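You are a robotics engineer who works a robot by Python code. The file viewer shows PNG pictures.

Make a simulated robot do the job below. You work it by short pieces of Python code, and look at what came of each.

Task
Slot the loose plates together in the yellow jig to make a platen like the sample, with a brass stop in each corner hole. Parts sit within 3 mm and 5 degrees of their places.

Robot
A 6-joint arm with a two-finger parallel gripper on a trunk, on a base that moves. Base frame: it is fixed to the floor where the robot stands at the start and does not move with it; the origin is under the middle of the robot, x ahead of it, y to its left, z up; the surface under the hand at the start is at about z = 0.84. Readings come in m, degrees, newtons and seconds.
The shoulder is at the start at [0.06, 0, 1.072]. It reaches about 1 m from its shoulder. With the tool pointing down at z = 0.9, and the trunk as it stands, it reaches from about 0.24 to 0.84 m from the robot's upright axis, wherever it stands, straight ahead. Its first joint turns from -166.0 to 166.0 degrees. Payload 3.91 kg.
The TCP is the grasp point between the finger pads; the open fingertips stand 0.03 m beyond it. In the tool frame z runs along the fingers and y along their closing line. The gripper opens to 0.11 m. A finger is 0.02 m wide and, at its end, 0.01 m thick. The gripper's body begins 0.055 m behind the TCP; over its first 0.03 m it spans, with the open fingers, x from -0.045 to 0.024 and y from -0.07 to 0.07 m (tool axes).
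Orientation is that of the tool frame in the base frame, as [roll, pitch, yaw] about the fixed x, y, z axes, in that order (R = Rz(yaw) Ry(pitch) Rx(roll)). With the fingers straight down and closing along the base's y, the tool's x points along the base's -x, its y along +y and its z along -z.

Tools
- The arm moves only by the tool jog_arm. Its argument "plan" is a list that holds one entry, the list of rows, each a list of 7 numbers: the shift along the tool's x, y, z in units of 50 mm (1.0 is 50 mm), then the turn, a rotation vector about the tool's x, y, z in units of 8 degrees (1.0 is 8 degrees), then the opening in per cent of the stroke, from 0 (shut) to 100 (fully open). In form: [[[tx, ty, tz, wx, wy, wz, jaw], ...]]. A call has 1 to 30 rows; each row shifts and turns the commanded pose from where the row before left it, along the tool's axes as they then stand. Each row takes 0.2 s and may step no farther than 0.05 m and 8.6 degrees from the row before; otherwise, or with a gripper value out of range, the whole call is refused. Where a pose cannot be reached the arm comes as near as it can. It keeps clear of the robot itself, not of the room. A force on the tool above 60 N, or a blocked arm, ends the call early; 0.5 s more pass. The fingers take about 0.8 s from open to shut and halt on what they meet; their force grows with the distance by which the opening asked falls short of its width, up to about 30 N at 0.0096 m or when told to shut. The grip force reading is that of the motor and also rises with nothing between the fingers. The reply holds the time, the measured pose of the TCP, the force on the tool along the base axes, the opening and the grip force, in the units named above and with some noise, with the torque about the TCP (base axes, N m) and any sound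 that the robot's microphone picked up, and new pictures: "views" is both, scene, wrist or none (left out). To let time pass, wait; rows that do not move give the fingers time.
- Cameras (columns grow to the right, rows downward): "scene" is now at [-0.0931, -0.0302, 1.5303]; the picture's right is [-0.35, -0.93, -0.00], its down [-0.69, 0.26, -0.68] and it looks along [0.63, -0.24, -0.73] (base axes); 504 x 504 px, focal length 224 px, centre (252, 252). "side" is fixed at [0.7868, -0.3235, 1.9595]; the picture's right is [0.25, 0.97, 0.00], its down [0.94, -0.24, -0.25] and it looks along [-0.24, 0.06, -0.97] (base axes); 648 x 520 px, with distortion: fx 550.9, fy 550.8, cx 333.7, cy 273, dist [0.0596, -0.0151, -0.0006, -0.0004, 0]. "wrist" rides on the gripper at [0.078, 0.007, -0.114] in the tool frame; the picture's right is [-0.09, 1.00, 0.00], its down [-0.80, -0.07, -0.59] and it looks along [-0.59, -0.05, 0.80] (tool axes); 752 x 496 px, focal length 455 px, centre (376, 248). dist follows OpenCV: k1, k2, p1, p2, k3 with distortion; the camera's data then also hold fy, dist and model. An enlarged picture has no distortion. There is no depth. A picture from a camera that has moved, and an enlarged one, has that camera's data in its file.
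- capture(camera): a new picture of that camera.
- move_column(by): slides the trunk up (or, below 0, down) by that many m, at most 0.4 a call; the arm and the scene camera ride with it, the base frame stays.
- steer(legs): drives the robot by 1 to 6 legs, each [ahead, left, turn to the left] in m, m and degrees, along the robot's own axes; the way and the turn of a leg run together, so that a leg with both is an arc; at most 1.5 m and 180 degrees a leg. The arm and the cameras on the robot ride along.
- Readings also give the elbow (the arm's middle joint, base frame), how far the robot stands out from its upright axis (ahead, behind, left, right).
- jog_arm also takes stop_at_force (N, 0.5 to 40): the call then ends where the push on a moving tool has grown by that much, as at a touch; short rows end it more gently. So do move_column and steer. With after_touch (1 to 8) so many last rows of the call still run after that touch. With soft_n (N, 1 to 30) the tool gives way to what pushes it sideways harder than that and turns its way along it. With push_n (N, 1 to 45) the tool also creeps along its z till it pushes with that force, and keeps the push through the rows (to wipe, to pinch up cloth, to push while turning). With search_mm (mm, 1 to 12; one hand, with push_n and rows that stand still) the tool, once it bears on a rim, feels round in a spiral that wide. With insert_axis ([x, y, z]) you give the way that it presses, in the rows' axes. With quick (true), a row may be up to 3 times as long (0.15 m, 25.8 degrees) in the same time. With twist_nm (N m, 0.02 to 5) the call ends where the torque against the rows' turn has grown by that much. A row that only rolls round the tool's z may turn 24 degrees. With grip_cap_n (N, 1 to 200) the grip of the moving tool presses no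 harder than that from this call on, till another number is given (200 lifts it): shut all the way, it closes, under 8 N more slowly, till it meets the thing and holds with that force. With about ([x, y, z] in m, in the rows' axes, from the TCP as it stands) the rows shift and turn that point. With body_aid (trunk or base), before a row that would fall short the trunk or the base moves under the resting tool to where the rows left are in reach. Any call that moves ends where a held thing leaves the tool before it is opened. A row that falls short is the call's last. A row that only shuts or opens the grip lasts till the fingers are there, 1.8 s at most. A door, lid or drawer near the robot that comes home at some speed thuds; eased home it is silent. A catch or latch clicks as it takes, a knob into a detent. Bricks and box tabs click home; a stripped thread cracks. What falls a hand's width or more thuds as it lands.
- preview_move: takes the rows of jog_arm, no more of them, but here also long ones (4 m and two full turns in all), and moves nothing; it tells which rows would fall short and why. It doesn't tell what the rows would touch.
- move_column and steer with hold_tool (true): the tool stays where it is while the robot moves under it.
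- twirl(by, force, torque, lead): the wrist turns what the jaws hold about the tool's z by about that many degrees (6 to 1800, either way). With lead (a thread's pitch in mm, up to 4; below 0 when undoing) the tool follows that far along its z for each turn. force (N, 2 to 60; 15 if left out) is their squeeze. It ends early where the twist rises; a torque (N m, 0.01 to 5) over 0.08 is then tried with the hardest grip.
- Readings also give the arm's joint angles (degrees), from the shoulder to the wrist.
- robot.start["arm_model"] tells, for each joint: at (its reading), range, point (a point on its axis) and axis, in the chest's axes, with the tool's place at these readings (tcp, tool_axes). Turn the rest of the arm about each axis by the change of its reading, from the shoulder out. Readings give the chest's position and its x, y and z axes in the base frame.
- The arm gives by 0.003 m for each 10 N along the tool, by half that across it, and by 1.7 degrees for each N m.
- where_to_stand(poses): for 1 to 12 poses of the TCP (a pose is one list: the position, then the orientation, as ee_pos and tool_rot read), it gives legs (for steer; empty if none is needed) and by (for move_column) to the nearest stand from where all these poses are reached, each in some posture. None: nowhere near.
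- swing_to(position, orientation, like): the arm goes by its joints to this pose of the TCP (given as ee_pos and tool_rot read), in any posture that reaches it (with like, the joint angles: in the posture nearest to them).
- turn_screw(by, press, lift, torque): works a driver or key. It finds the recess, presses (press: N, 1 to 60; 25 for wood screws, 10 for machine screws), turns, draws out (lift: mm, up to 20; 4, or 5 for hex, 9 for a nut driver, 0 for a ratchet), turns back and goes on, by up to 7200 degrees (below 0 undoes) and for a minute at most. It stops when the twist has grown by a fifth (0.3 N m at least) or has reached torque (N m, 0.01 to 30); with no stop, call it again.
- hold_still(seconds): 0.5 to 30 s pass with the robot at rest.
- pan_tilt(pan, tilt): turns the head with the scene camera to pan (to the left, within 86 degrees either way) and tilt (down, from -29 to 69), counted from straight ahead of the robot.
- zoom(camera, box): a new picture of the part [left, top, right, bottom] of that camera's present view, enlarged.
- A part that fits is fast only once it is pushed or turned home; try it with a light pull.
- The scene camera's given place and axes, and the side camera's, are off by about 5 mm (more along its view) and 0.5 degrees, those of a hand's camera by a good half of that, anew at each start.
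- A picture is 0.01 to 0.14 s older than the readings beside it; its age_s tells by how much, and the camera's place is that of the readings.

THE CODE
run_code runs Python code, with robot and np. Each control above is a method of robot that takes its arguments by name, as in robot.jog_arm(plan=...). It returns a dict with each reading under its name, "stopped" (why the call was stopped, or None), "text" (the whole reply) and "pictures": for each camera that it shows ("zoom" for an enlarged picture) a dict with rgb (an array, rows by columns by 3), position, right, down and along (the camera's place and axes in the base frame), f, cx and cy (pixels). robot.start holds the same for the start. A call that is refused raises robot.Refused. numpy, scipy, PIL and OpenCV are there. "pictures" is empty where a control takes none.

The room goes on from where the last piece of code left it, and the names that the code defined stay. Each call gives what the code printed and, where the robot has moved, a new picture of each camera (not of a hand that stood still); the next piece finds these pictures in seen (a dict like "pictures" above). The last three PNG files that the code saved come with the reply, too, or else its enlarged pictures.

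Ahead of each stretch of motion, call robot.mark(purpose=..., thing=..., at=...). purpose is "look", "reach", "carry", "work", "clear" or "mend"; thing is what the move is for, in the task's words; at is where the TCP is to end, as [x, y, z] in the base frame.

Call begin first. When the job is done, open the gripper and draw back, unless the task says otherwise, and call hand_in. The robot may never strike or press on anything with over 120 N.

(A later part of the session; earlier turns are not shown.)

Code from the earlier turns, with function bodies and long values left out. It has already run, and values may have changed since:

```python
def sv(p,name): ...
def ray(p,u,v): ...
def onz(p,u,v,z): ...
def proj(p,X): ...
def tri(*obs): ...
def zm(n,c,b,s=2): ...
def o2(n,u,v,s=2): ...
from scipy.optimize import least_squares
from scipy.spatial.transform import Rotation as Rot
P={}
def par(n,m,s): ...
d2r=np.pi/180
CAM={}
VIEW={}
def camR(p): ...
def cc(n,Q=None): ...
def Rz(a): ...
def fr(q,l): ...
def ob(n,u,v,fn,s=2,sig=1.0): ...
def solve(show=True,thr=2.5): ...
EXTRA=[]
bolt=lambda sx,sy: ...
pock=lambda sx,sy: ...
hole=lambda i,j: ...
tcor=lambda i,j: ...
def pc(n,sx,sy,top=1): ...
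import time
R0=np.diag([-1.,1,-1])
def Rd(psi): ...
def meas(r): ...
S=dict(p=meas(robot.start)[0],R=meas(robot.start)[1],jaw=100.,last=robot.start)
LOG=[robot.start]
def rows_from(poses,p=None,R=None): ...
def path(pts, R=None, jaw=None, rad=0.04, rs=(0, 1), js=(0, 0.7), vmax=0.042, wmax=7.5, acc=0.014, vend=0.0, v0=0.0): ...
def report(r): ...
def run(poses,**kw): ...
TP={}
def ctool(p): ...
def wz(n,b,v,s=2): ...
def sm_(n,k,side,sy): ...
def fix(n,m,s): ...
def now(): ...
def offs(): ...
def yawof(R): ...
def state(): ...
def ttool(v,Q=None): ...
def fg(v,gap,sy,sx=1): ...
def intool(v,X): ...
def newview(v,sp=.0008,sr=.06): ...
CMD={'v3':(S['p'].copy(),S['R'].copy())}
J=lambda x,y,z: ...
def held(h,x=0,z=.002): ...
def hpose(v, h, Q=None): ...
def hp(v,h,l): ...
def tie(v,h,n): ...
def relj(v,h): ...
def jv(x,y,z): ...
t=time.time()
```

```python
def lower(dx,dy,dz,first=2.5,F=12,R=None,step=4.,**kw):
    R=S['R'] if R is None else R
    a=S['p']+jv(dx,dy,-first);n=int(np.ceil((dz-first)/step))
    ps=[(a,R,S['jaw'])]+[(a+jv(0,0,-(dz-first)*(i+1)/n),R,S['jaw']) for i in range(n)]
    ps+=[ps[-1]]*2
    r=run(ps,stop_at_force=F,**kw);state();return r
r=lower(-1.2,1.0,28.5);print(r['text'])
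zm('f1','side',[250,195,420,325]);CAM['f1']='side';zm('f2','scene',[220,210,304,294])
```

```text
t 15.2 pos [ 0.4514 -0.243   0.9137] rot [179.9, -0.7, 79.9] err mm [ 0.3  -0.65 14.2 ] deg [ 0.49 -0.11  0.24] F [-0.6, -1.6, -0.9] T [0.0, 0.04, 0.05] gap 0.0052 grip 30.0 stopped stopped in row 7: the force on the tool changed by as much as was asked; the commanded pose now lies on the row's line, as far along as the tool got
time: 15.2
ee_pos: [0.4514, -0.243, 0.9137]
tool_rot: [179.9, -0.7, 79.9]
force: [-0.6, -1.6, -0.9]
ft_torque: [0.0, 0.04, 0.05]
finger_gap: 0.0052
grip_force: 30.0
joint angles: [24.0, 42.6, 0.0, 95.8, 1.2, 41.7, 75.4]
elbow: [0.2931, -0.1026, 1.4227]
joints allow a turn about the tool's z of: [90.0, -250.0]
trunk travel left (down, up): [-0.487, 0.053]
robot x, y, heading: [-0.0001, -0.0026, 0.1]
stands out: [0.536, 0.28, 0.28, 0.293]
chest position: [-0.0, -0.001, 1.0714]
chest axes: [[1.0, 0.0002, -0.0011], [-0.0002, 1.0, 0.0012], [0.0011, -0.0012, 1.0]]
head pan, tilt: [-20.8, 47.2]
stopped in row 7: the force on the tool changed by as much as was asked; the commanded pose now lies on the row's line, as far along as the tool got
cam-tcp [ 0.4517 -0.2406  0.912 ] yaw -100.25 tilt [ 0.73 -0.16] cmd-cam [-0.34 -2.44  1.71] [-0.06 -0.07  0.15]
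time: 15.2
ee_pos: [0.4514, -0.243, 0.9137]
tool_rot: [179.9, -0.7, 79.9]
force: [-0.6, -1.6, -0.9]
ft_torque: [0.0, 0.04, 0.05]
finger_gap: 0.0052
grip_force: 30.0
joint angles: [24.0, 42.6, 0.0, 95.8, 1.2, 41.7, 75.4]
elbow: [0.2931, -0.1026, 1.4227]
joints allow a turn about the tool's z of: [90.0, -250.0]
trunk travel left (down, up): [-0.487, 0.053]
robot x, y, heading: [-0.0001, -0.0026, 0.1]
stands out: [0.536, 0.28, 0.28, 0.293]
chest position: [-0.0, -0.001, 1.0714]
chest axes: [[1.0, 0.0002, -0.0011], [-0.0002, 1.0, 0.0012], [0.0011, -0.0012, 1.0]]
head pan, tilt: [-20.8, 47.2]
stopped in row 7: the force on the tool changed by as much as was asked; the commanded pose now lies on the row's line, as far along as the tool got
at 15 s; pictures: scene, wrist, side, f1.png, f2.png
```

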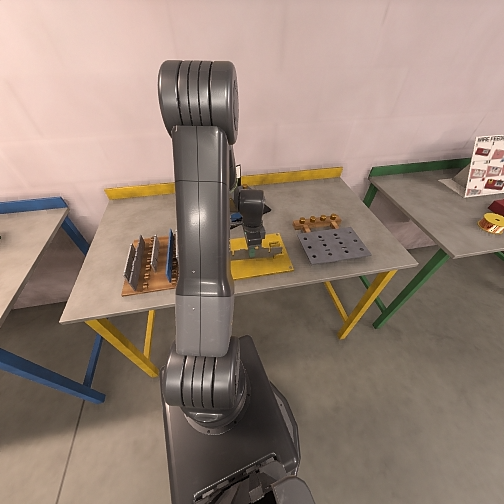

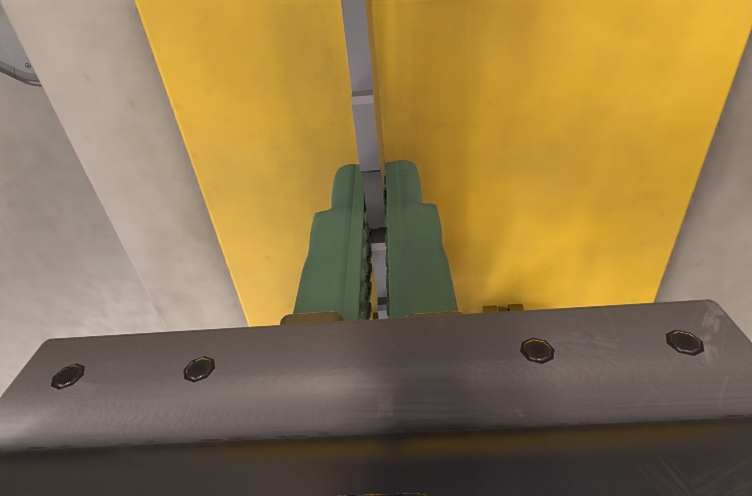

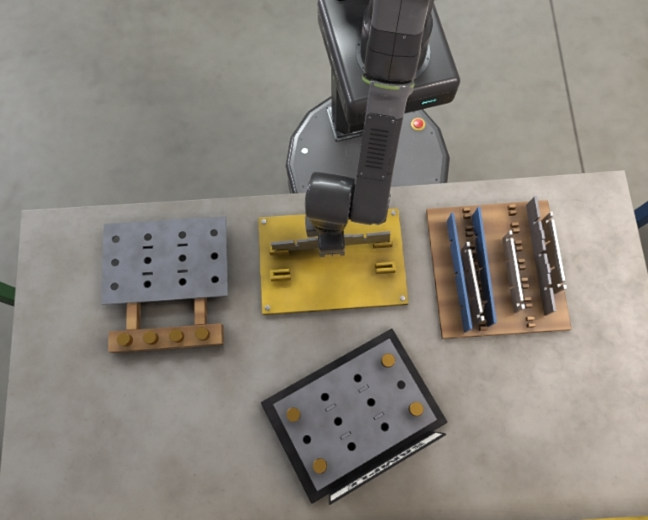

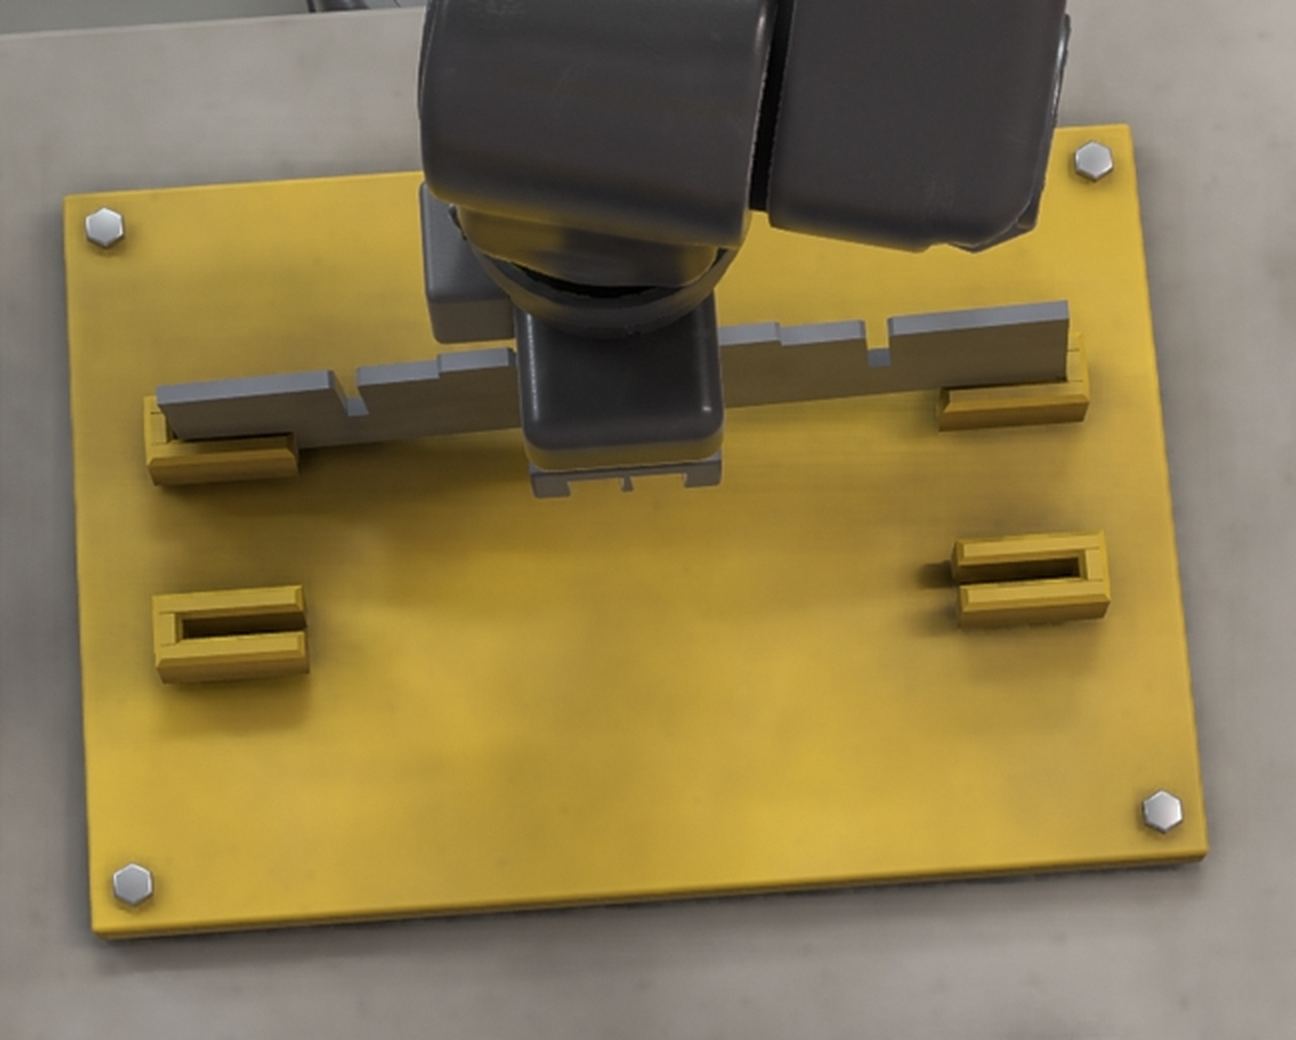

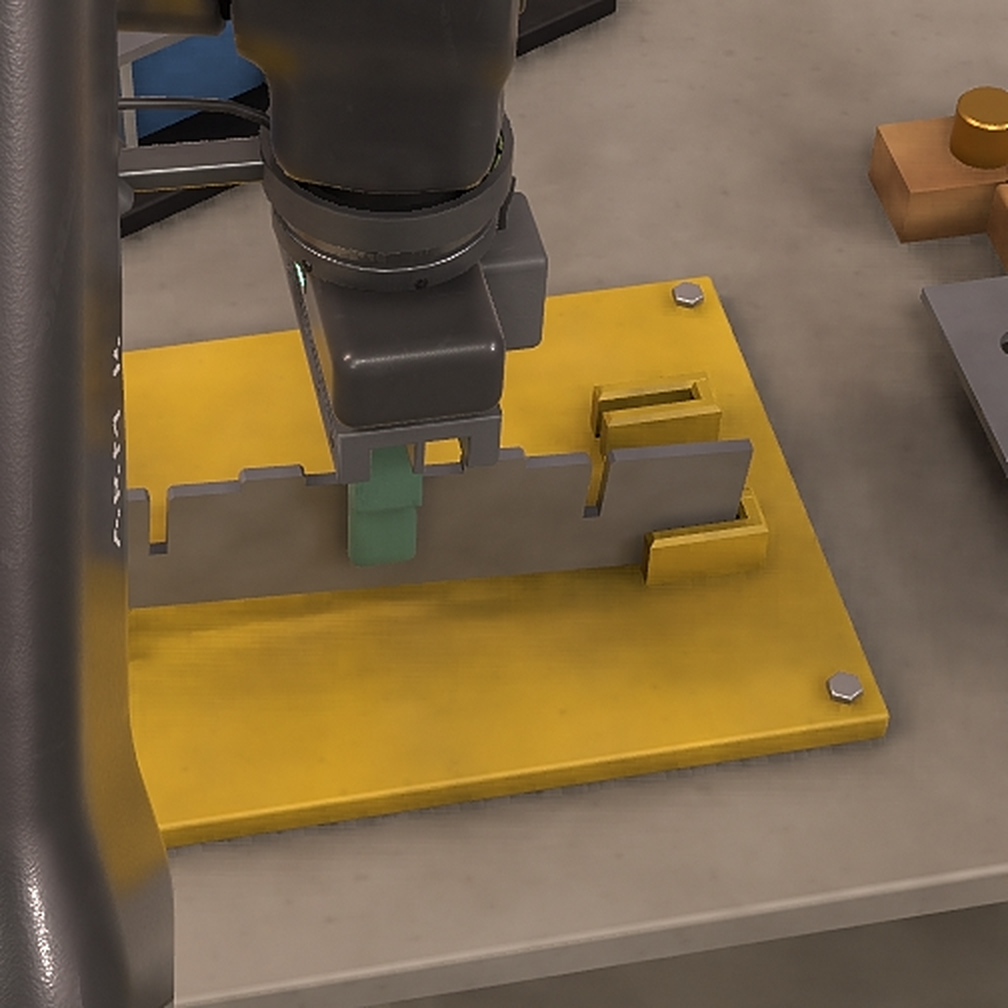

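```python
wz('f5',[220,0,560,320],'v6');zm('f3','side',[255,205,363,292]);CAM['f3']='side';zm('f4','side',[310,200,418,287]);CAM['f4']='side'
```

```text
at 15 s; pictures: f5.png, f3.png, f4.png
```

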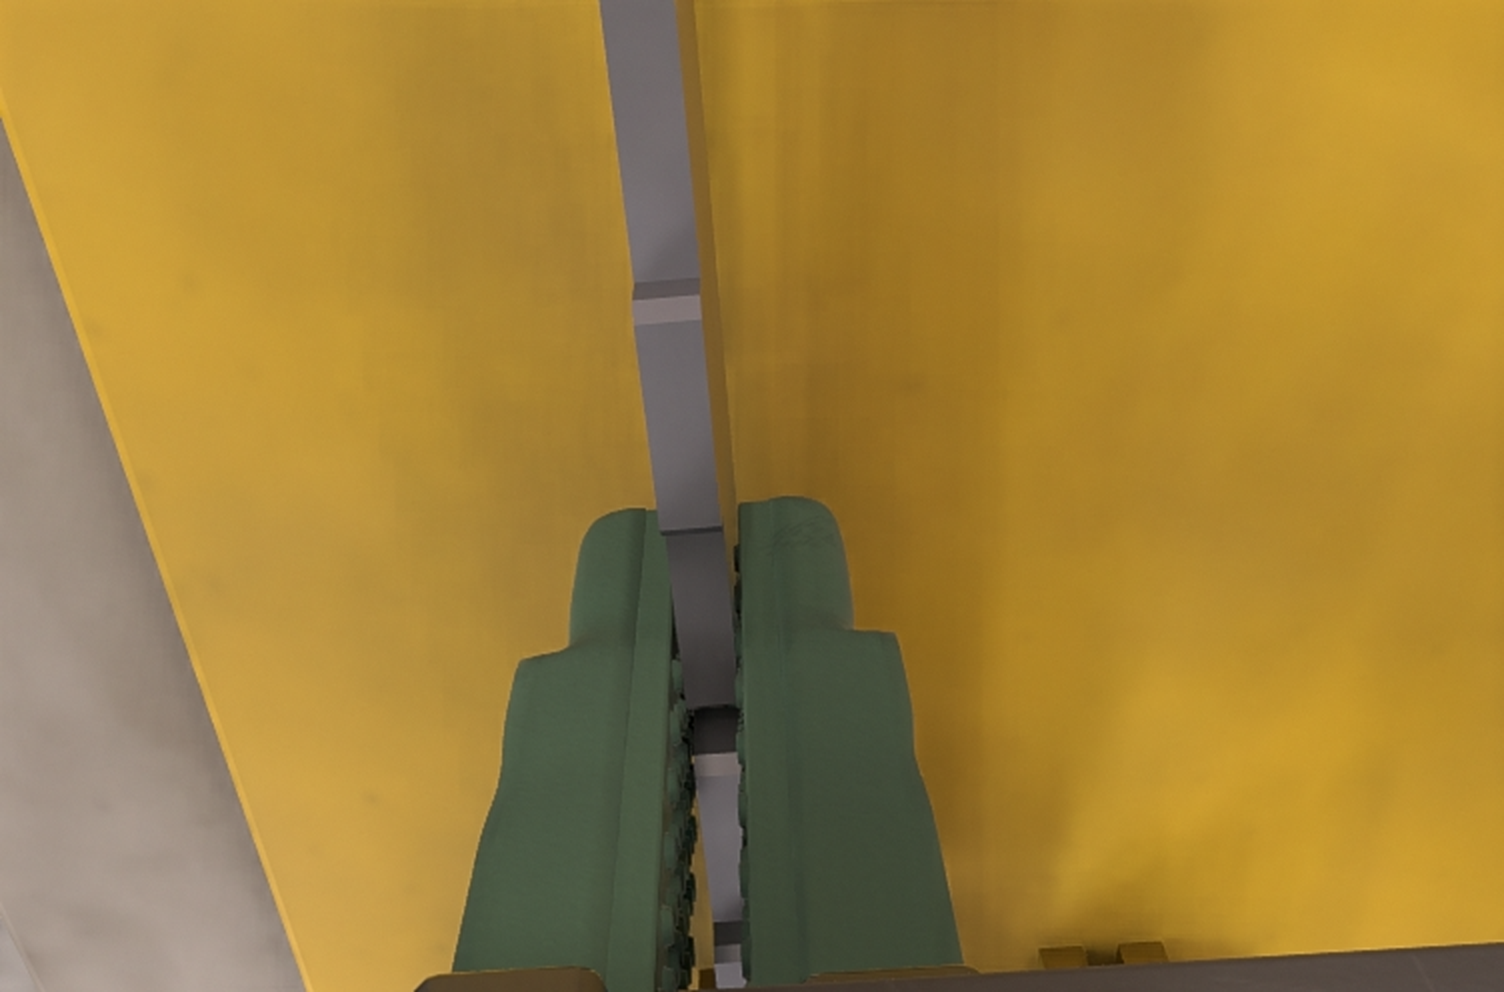

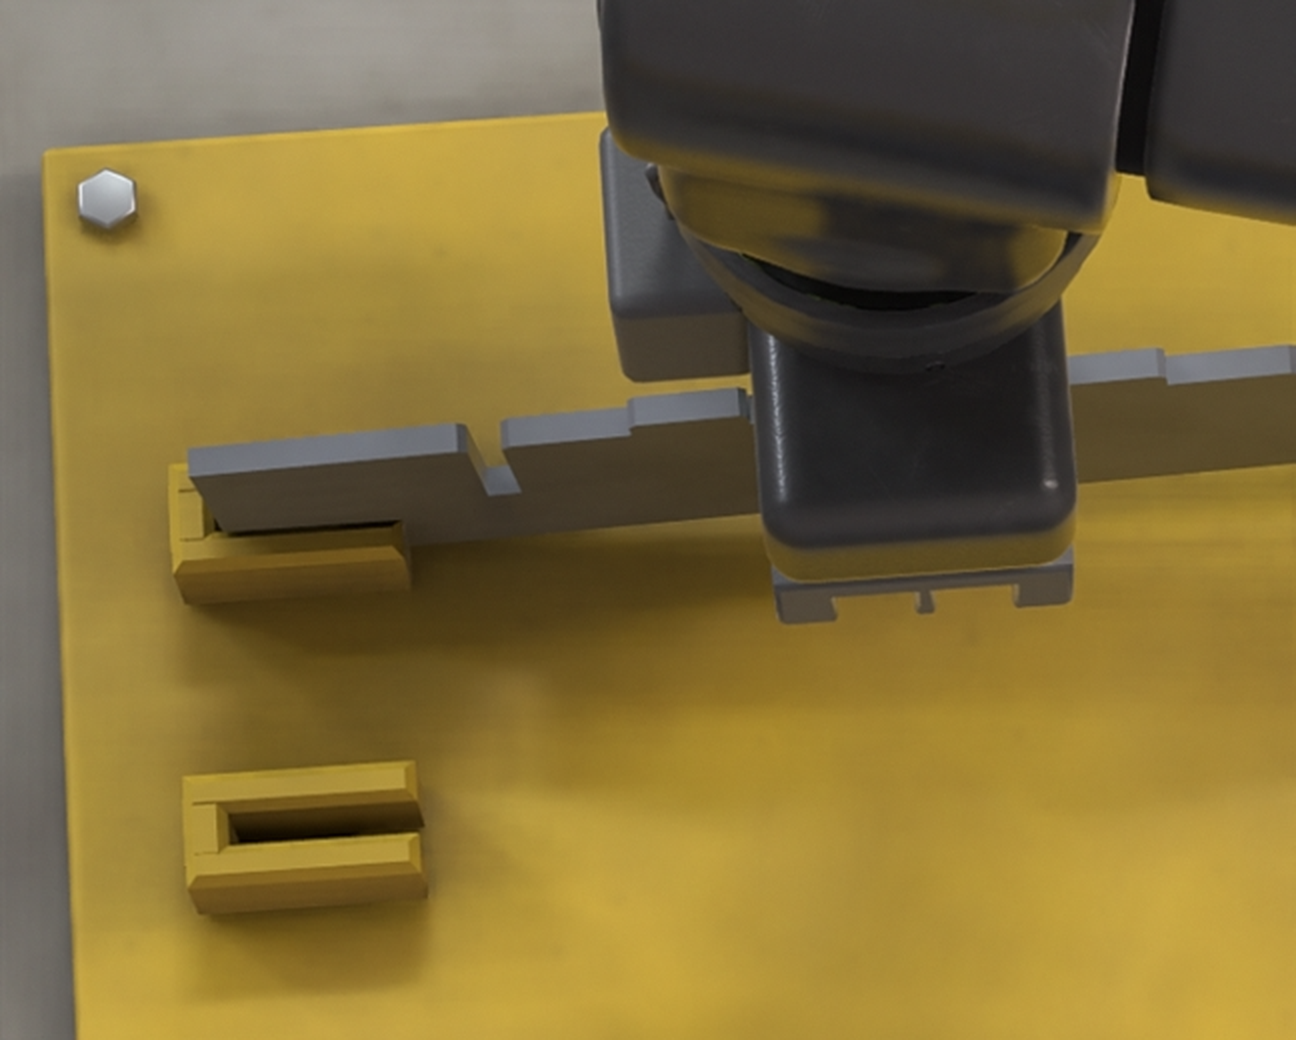

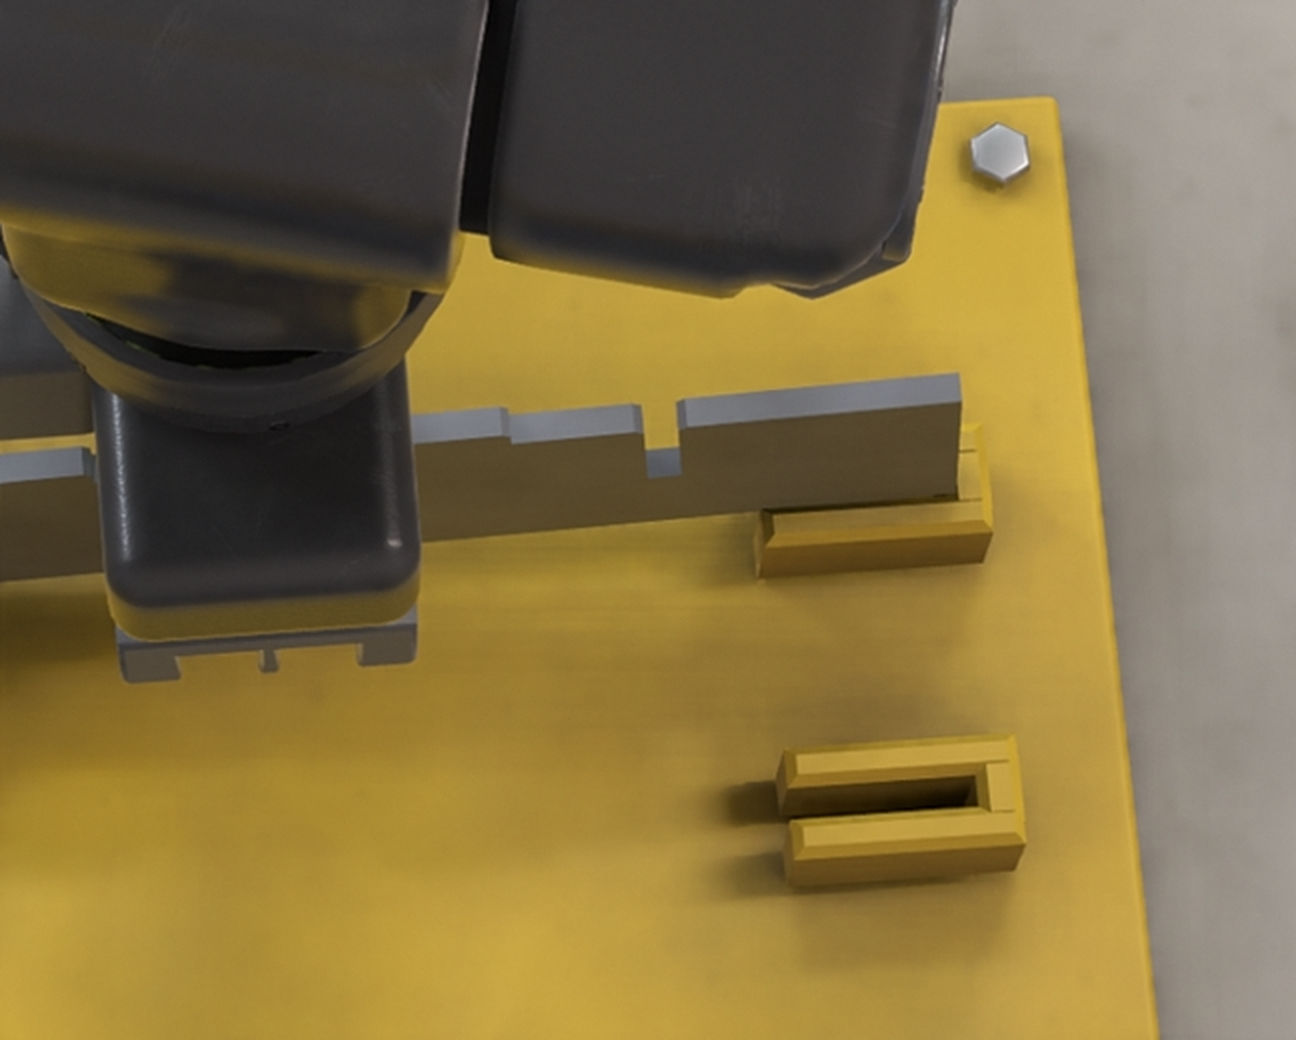

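```python
par('h1b',[-.001,0,.002,0,4.5*d2r,0],[.002,.0001,.002,.05*d2r,6*d2r,.05*d2r])
for n,uv,l in [('f3',(188,449),[.12,-.0025,0]),('f3',(189,476),[.12,.0025,0]),('f4',(959,374),[-.12,-.0025,0]),('f4',(961,401),[-.12,.0025,0]),('f4',(958,494),[-.12,.0025,-.05]),('f5',(714,704),[-.00425,0,0]),('f5',(722,777),[.00425,0,0])]: ob(n,*uv,hp('v6','h1b',l),sig=.7)
CAM['f2']='scene';VIEW['f2']='s6';newview('s6',.001,.08)
ob('f2',845,686.5,bolt(-1,-1),sig=.6);ob('f2',688,292.5,bolt(1,-1),sig=.6);ob('f2',753,448,hp('v6','h1b',[.12,-.0025,0]),sig=.6);ob('f2',750,439,hp('v6','h1b',[.12,.0025,0]),sig=.6);ob('f2',922,288,tcor(1,1),sig=.6)
ob('f2',158,554,hp('v6','h1b',[-.07,-.0025,-.0252]));ob('e4',159,533,hp('v5','h1',[-.07,-.0025,-.0252]))
solve(['wrist','jig','pock','ptop','v6','h1','h1b'])
relj('v5','h1');relj('v6','h1b')
def inj(X): return Rz(P['jig'][2]).T@(X-J(0,0,P['pbot'][0]))*1e3
for l in [[.12,0,-.05],[-.12,0,-.05],[.12,0,-.03]]: print(inj(hp('v6','h1b',l)(P)))
print(inj(ttool('v5')[0]),inj(ttool('v6')[0]))
```

```text
rms 0.5543627500193941
  big 118 a2 [748.5 772.5] [-0.6959 -2.6547]
  big 173 d2 [577.5 242.5] [3.2207 1.0139]
wrist [-0.17 -1.4   5.45  3.7  -5.   -1.37] +- [0.18 0.45 0.74 1.24 1.1  1.07]
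jig [ 478.35 -246.63 -179.73] +- [0.39 0.38 1.07]
pock [ 28.   120.17 869.45] +- [0.03 0.14 0.91]
ptop [899.44] +- [0.85]
h1 [-0.61 -0.04  2.31  0.36 -6.32 -0.49] +- [0.33 0.07 0.78 0.85 0.99 0.76]
v6 [-0.15  1.59  0.22 -0.3  -0.16  0.37] +- [0.42 0.44 0.72 1.04 0.98 0.95]
h1b [-1.45  0.06  1.86 -0.07 66.81  0.26] +- [0.51 0.08 0.92 0.86 3.15 0.8 ]
top centre in jig mm [-26.52  -1.02  75.69] bottom centre [-26.64  -1.14  25.69] rpy [ -0.14  -0.13 -89.98]
top centre in jig mm [-27.5   -1.63  61.43] bottom centre [-27.48   2.34  11.58] rpy [  0.03   4.55 -89.99]
[ -27.4538 -117.2836    2.055 ]
[-27.4984 121.9586  21.1113]
[ -27.4646 -118.8717   21.9918]
[-26.4756  -0.4193  78.0005] [-27.5652  -0.2095  63.3021]
at 15 s; pictures: none, as the robot has not moved
```

```python
q=CMD['v5'][0]+jv(-1.2,1.0,0);S['p']=np.array([q[0],q[1],.9128]);S['R']=CMD['v5'][1].copy()
def run(poses,**kw):
    kw.setdefault('views','wrist')
    rows=rows_from(poses); assert len(rows)<=30,len(rows)
    p0,Ra=S['p'].copy(),S['R'].copy()
    r=robot.jog_arm(plan=[rows],**kw)
    S.update(p=np.array(poses[-1][0]),R=poses[-1][1],jaw=poses[-1][2],last=r);LOG.append(r);report(r)
    if r['stopped']:
        m=(meas(r)[0]+ctool(r['pictures']['wrist'])[0])/2;best=None;pp=[(p0,Ra,0)]+list(poses)
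        for a,b in zip(pp[:-1],pp[1:]):
            d=b[0]-a[0]
            if d@d<1e-14: continue
            t=np.clip((m-a[0])@d/(d@d),0,1);q=a[0]+t*d;e=np.linalg.norm(q-m)
            if best is None or e<best[0]: best=(e,q,Rot.from_rotvec(t*Rot.from_matrix(b[1]@a[1].T).as_rotvec()).as_matrix()@a[1])
        if best: S['p'],S['R']=best[1],best[2]
    for l in r['text'].split('\n'):
        if not l.startswith(('time','ee_pos','tool_rot','force:','ft_torque','finger_gap','grip_force','joint','elbow','trunk','robot x','stands','chest','head','stopped')): print('  >',l)
    return r
def rotj(ax,deg): return Rot.from_rotvec(Rz(P['jig'][2])@np.array(ax,float)*deg*d2r).as_matrix()
c=hp('v6','h1b',[-.12,0,-.05])(P)-ttool('v6')[0]+S['p']
ps=[]
for a,dy,dz in [(-1.1,-.3,1.0),(-2.3,-1.4,1.3),(-3.2,-2.6,1.0),(-3.2,-3.2,0.5)]:
    Rr=rotj([1,0,0],a);ps.append((c+Rr@(S['p']-c)+jv(-.3,dy,dz),Rr@S['R'],0))
ps+=[ps[-1]]*2
robot.mark(purpose='mend',thing='first grey plate',at=[float(x) for x in J(-.028,0,.902)])
r=run(ps,stop_at_force=15);state()
wz('f5',[220,0,560,320],'v7') if 0 else None
zm('g1s','side',[250,195,420,325]);zm('g2s','scene',[220,210,304,294])
```

```text
t 16.6 pos [ 0.4508 -0.2401  0.9203] rot [179.7, 2.7, 79.8] err mm [0.12 2.84 0.25] deg [ 0.26 -0.27  0.15] F [2.9, -0.3, -4.2] T [0.12, -0.12, 0.05] gap 0.0052 grip 29.6 stopped None
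  > mean force: [2.14, -0.04, -4.13]
cam-tcp [ 0.452  -0.2401  0.9202] yaw -100.17 tilt [-3.05  0.32] cmd-cam [-1.32 -2.85 -0.14] [ 0.08  0.14 -0.16]
at 17 s; pictures: scene, wrist, side, g1s.png, g2s.png
```

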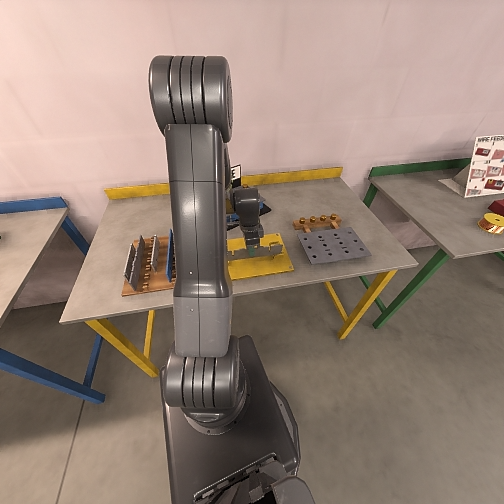

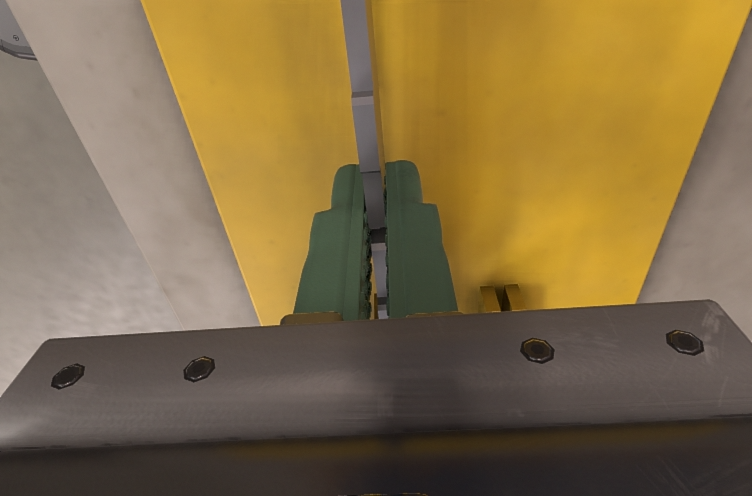

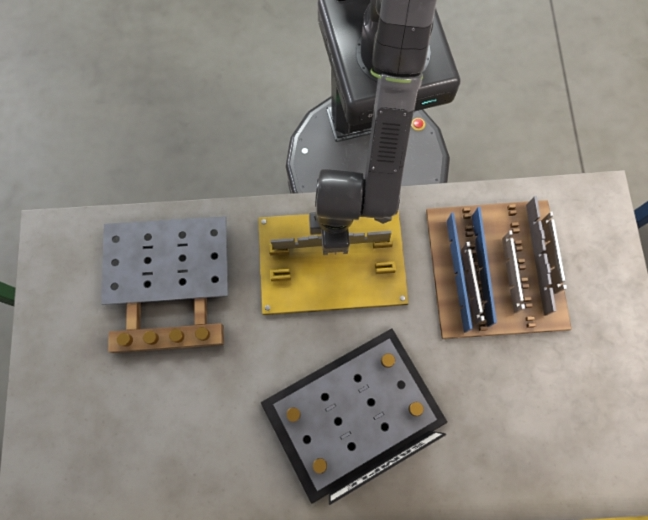

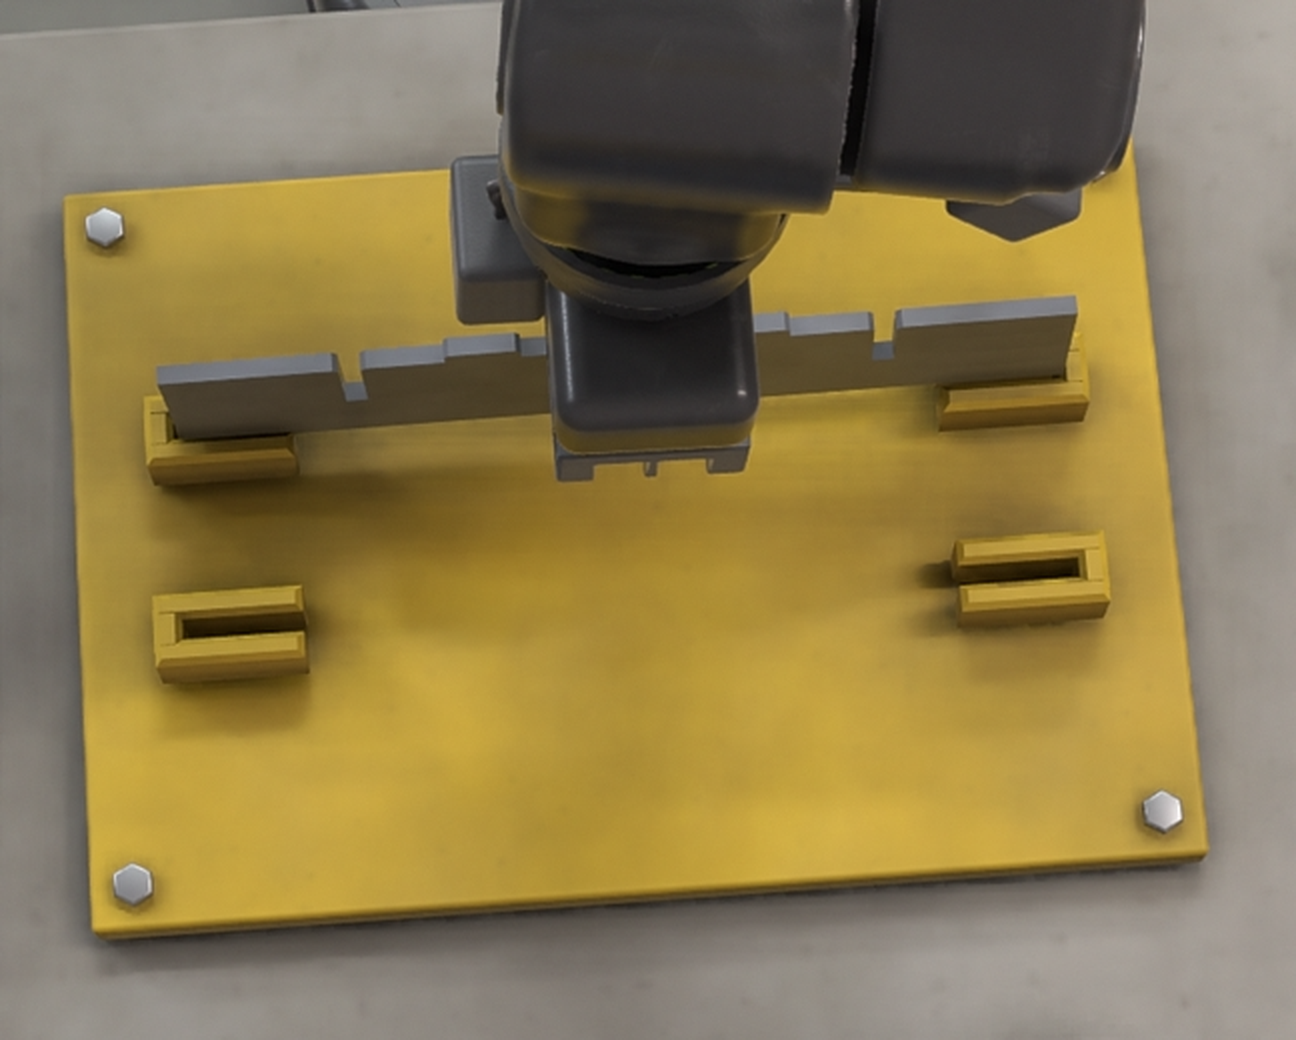

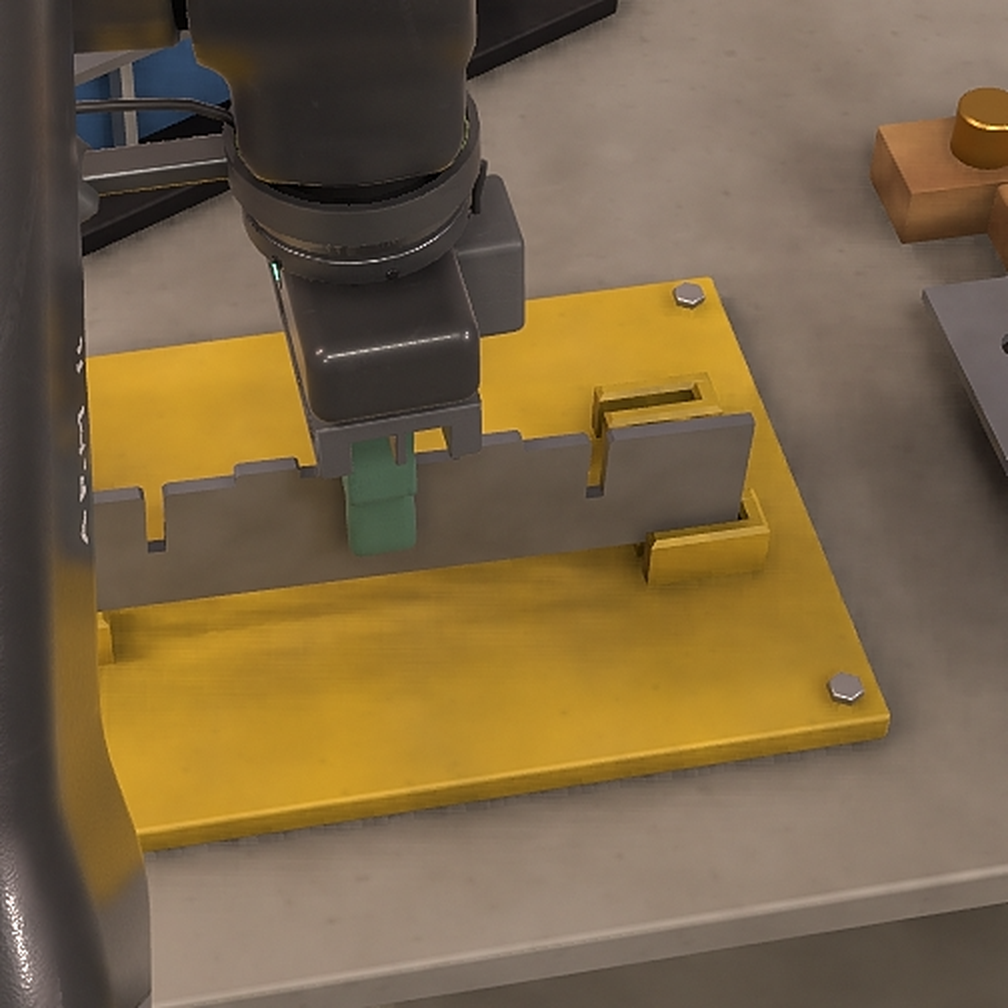

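```python
newview('v7');TP['v7']=now();CMD['v7']=(S['p'].copy(),S['R'].copy())
CAM['g1s']='side';CAM['g2s']='scene';VIEW['g2s']='s7';newview('s7',.001,.08)
for n,uv,l in [('g1s',(157,367),[.12,-.0025,0]),('g1s',(157.5,384),[.12,.0025,0]),('g1s',(1076,296),[-.12,-.0025,0]),('g1s',(1077.5,313),[-.12,.0025,0]),('g1s',(1064,374),[-.12,.0025,-.05]),('g2s',(754,422),[.12,-.0025,0]),('g2s',(751,413),[.12,.0025,0]),('g2s',(157,551),[-.07,-.0025,-.0252])]: ob(n,*uv,hp('v7','h1b',l),sig=.6)
ob('g2s',846,687.5,bolt(-1,-1),sig=.6);ob('g2s',689,293.5,bolt(1,-1),sig=.6);ob('g2s',923,289,tcor(1,1),sig=.6)
solve(['v7'],4);relj('v7','h1b')
for l in [[.12,0,-.05],[-.12,0,-.05]]: print(inj(hp('v7','h1b',l)(P)))
AM=robot.start['arm_model'];JI=[0,1,3,4,5,6]
def fk(q):
    p=np.array(AM['tcp']);R=np.array(AM['tool_axes']).T
    for k in range(5,-1,-1):
        i=JI[k];a=np.array(AM['axis'][i]);Rr=Rot.from_rotvec(a/np.linalg.norm(a)*(q[k]-AM['at'][i])*d2r).as_matrix();c=np.array(AM['point'][i])
        p=c+Rr@(p-c);R=Rr@R
    return p,R
CH=[np.array([0,0,1.072]),np.eye(3)]
def ik(p,R,q0,ch=None):
    ch=ch or CH;p=ch[1].T@(p-ch[0]);R=ch[1].T@R
    def f(q):
        a,b=fk(q);return np.r_[(a-p)*1e3,Rot.from_matrix(b@R.T).as_rotvec()*300]
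    return least_squares(f,q0,method='lm').x
def qof(r): return np.array(r['joint angles'])[JI]
for v,i in [('v3',3),('v4',4),('v5',5),('v7',7)]:
    r=LOG[i];ch=[np.array(r['chest position']),np.array(r['chest axes']).T]
    qc=ik(*CMD[v],qof(r),ch);qt=ik(*ttool(v),qof(r),ch)
    print(v,np.round(qc,2),'true-cmd',np.round(qt-qc,2),'read-cmd',np.round(qof(r)-qc,2),np.round((ttool(v)[0]-CMD[v][0])*1e3,2))
```

```text
rms 0.5571626236558617
v7 [-1.24 -0.25  0.33  0.81 -0.18 -0.22] +- [0.38 0.42 0.57 1.   0.97 0.93]
top centre in jig mm [-28.55   0.36  68.42] bottom centre [-28.36   1.38  18.43] rpy [  0.22   1.17 -89.92]
[ -28.1844 -118.5992   15.9839]
[-28.529  121.3508  20.8719]
v3 [-15.68  48.26  85.87   0.28  45.94  25.82] true-cmd [-0.19  0.14 -0.11 -0.15  0.2   0.32] read-cmd [-0.22  0.14 -0.07 -0.08  0.16  0.28] [-0.23  1.31 -0.74]
v4 [23.74 35.77 94.03  0.3  50.12 76.36] true-cmd [-0.27 -0.01  0.24 -0.05  0.02  0.28] read-cmd [-0.24 -0.07  0.67  0.   -0.42  0.14] [-0.75  2.5  -0.92]
v5 [23.86 41.05 95.25  0.33 43.61 76.24] true-cmd [-0.16  0.09 -0.05 -0.03  0.16  0.14] read-cmd [-0.06 -0.05  0.25  0.07 -0.11 -0.14] [ 0.39  1.19 -0.5 ]
v7 [22.51 41.62 97.26 -4.47 40.42 81.23] true-cmd [-0.38 -0.12  0.37 -0.01 -0.38  0.24] read-cmd [-0.31 -0.32  0.64  0.17 -0.62 -0.03] [ 0.13  3.26 -0.35]
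at 17 s; pictures: none, as the robot has not moved
```

```python
a=S['p']+jv(.5,-2.3,0)
r=run([(a,S['R'],0)]*3,stop_at_force=8);state()
zm('g1s_','side',[250,195,420,325]);
```

```text
t 17.4 pos [ 0.4506 -0.242   0.9203] rot [179.7, 2.8, 79.9] err mm [-0.16  3.29  0.25] deg [ 0.16 -0.25  0.25] F [1.3, 1.9, -4.0] T [0.15, -0.12, 0.06] gap 0.0052 grip 29.7 stopped None
  > mean force: [2.24, 1.56, -4.14]
cam-tcp [ 0.4505 -0.2421  0.9203] yaw -100.04 tilt [-2.79  0.37] cmd-cam [ 0.29 -3.15 -0.2 ] [-0.18  0.07 -0.3 ]
at 17 s; pictures: scene, wrist, side, g1s_.png
```

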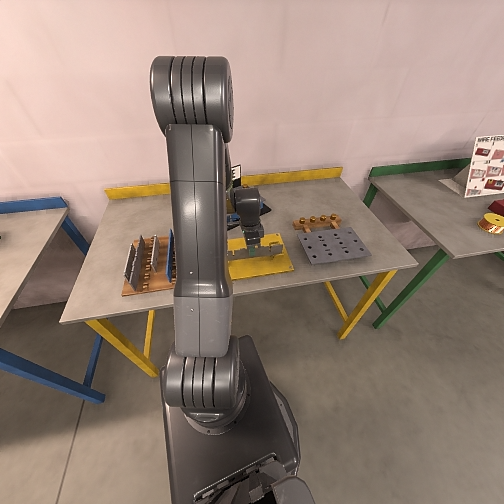

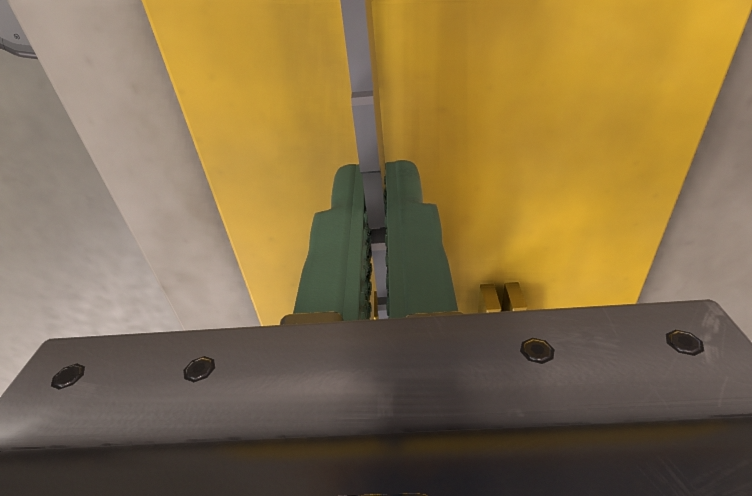

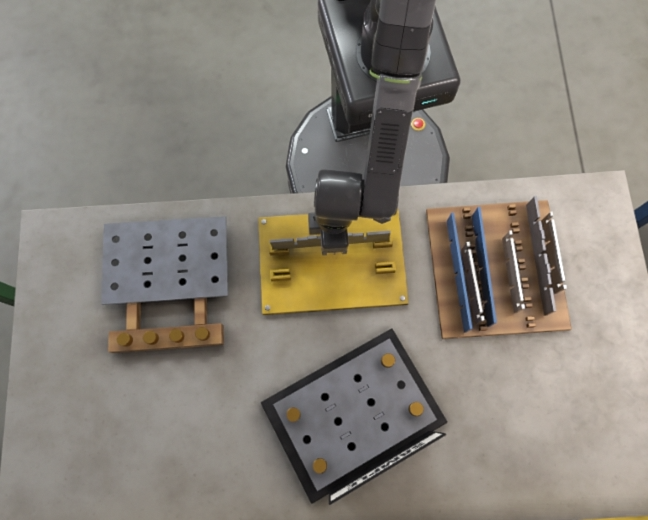

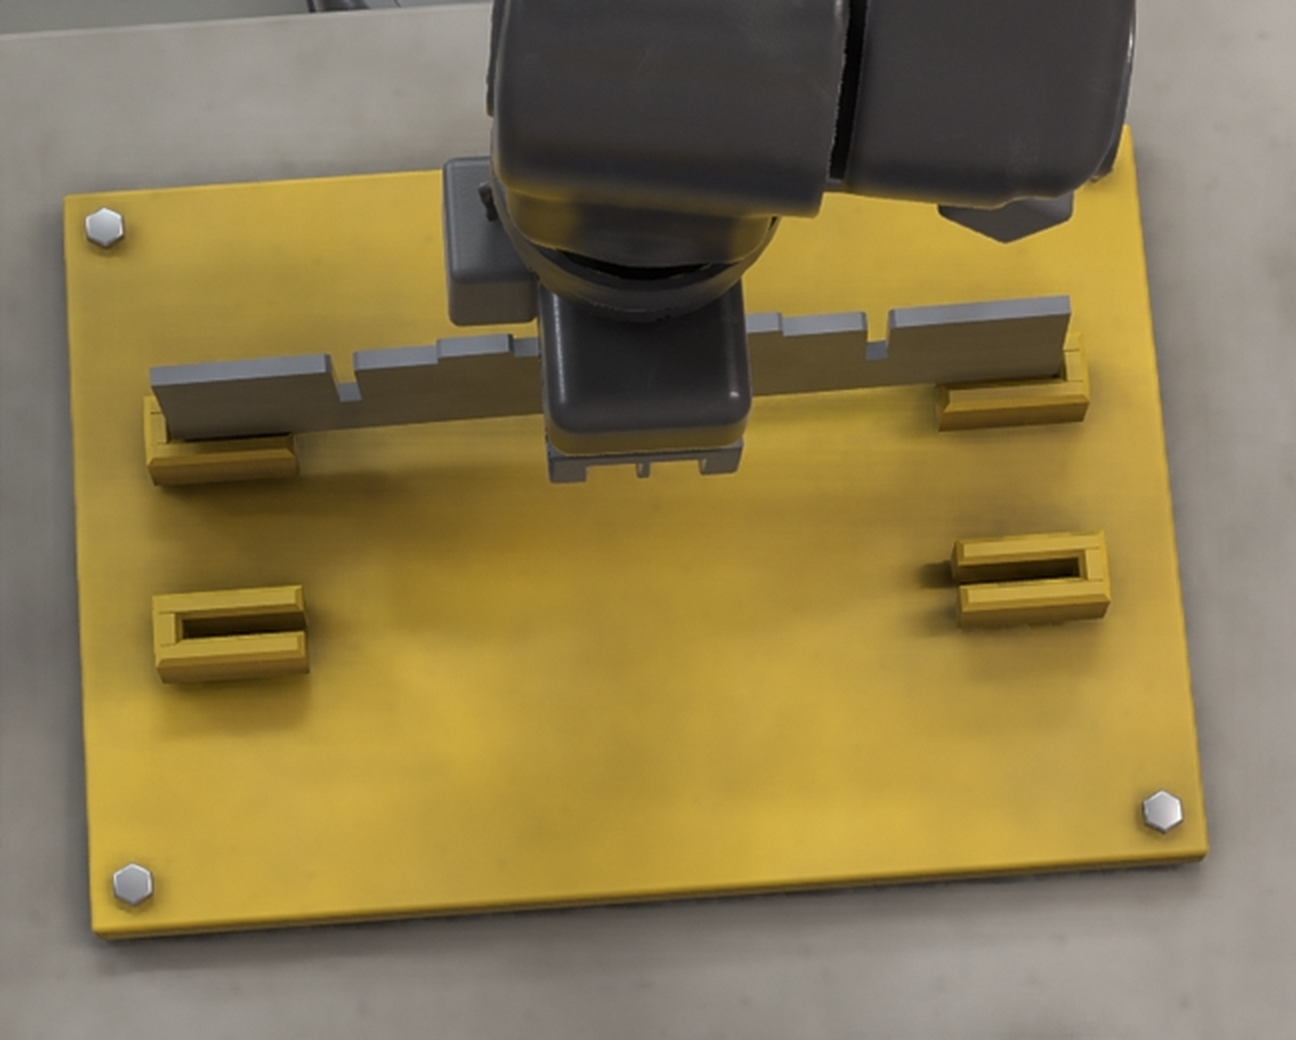

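```python
c=S['p']+[0,0,-.05];ps=[]
for a,dx,dy,dz in [(-.15,.2,0,-2.5),(-.4,.2,0,-5.5),(-.8,.2,.3,-9.5),(-1.1,.2,.7,-13.5),(-1.2,.2,1.,-17.5),(-1.2,.2,1.,-20.5)]:
    Rr=rotj([1,0,0],a);ps.append((c+Rr@(S['p']-c)+jv(dx,dy,dz),Rr@S['R'],0))
ps+=[ps[-1]]*2
r=run(ps,stop_at_force=14);state()
zm('g1s_','side',[250,195,420,325]);zm('g2s_','scene',[220,210,304,294]);
```

```text
t 19.2 pos [ 0.4517 -0.2401  0.9036] rot [179.8, 4.1, 79.8] err mm [0.37 3.21 4.06] deg [ 0.08 -0.14  0.15] F [2.9, 2.8, 4.1] T [0.03, -0.05, 0.15] gap 0.0053 grip 29.9 stopped None
  > mean force: [2.65, 1.39, 5.02]
cam-tcp [ 0.451  -0.24    0.9041] yaw -100.32 tilt [-4.05  0.7 ] cmd-cam [ 0.34 -3.27 -4.54] [-0.09 -0.03 -0.01]
at 19 s; pictures: scene, wrist, side, g1s_.png, g2s_.png
```

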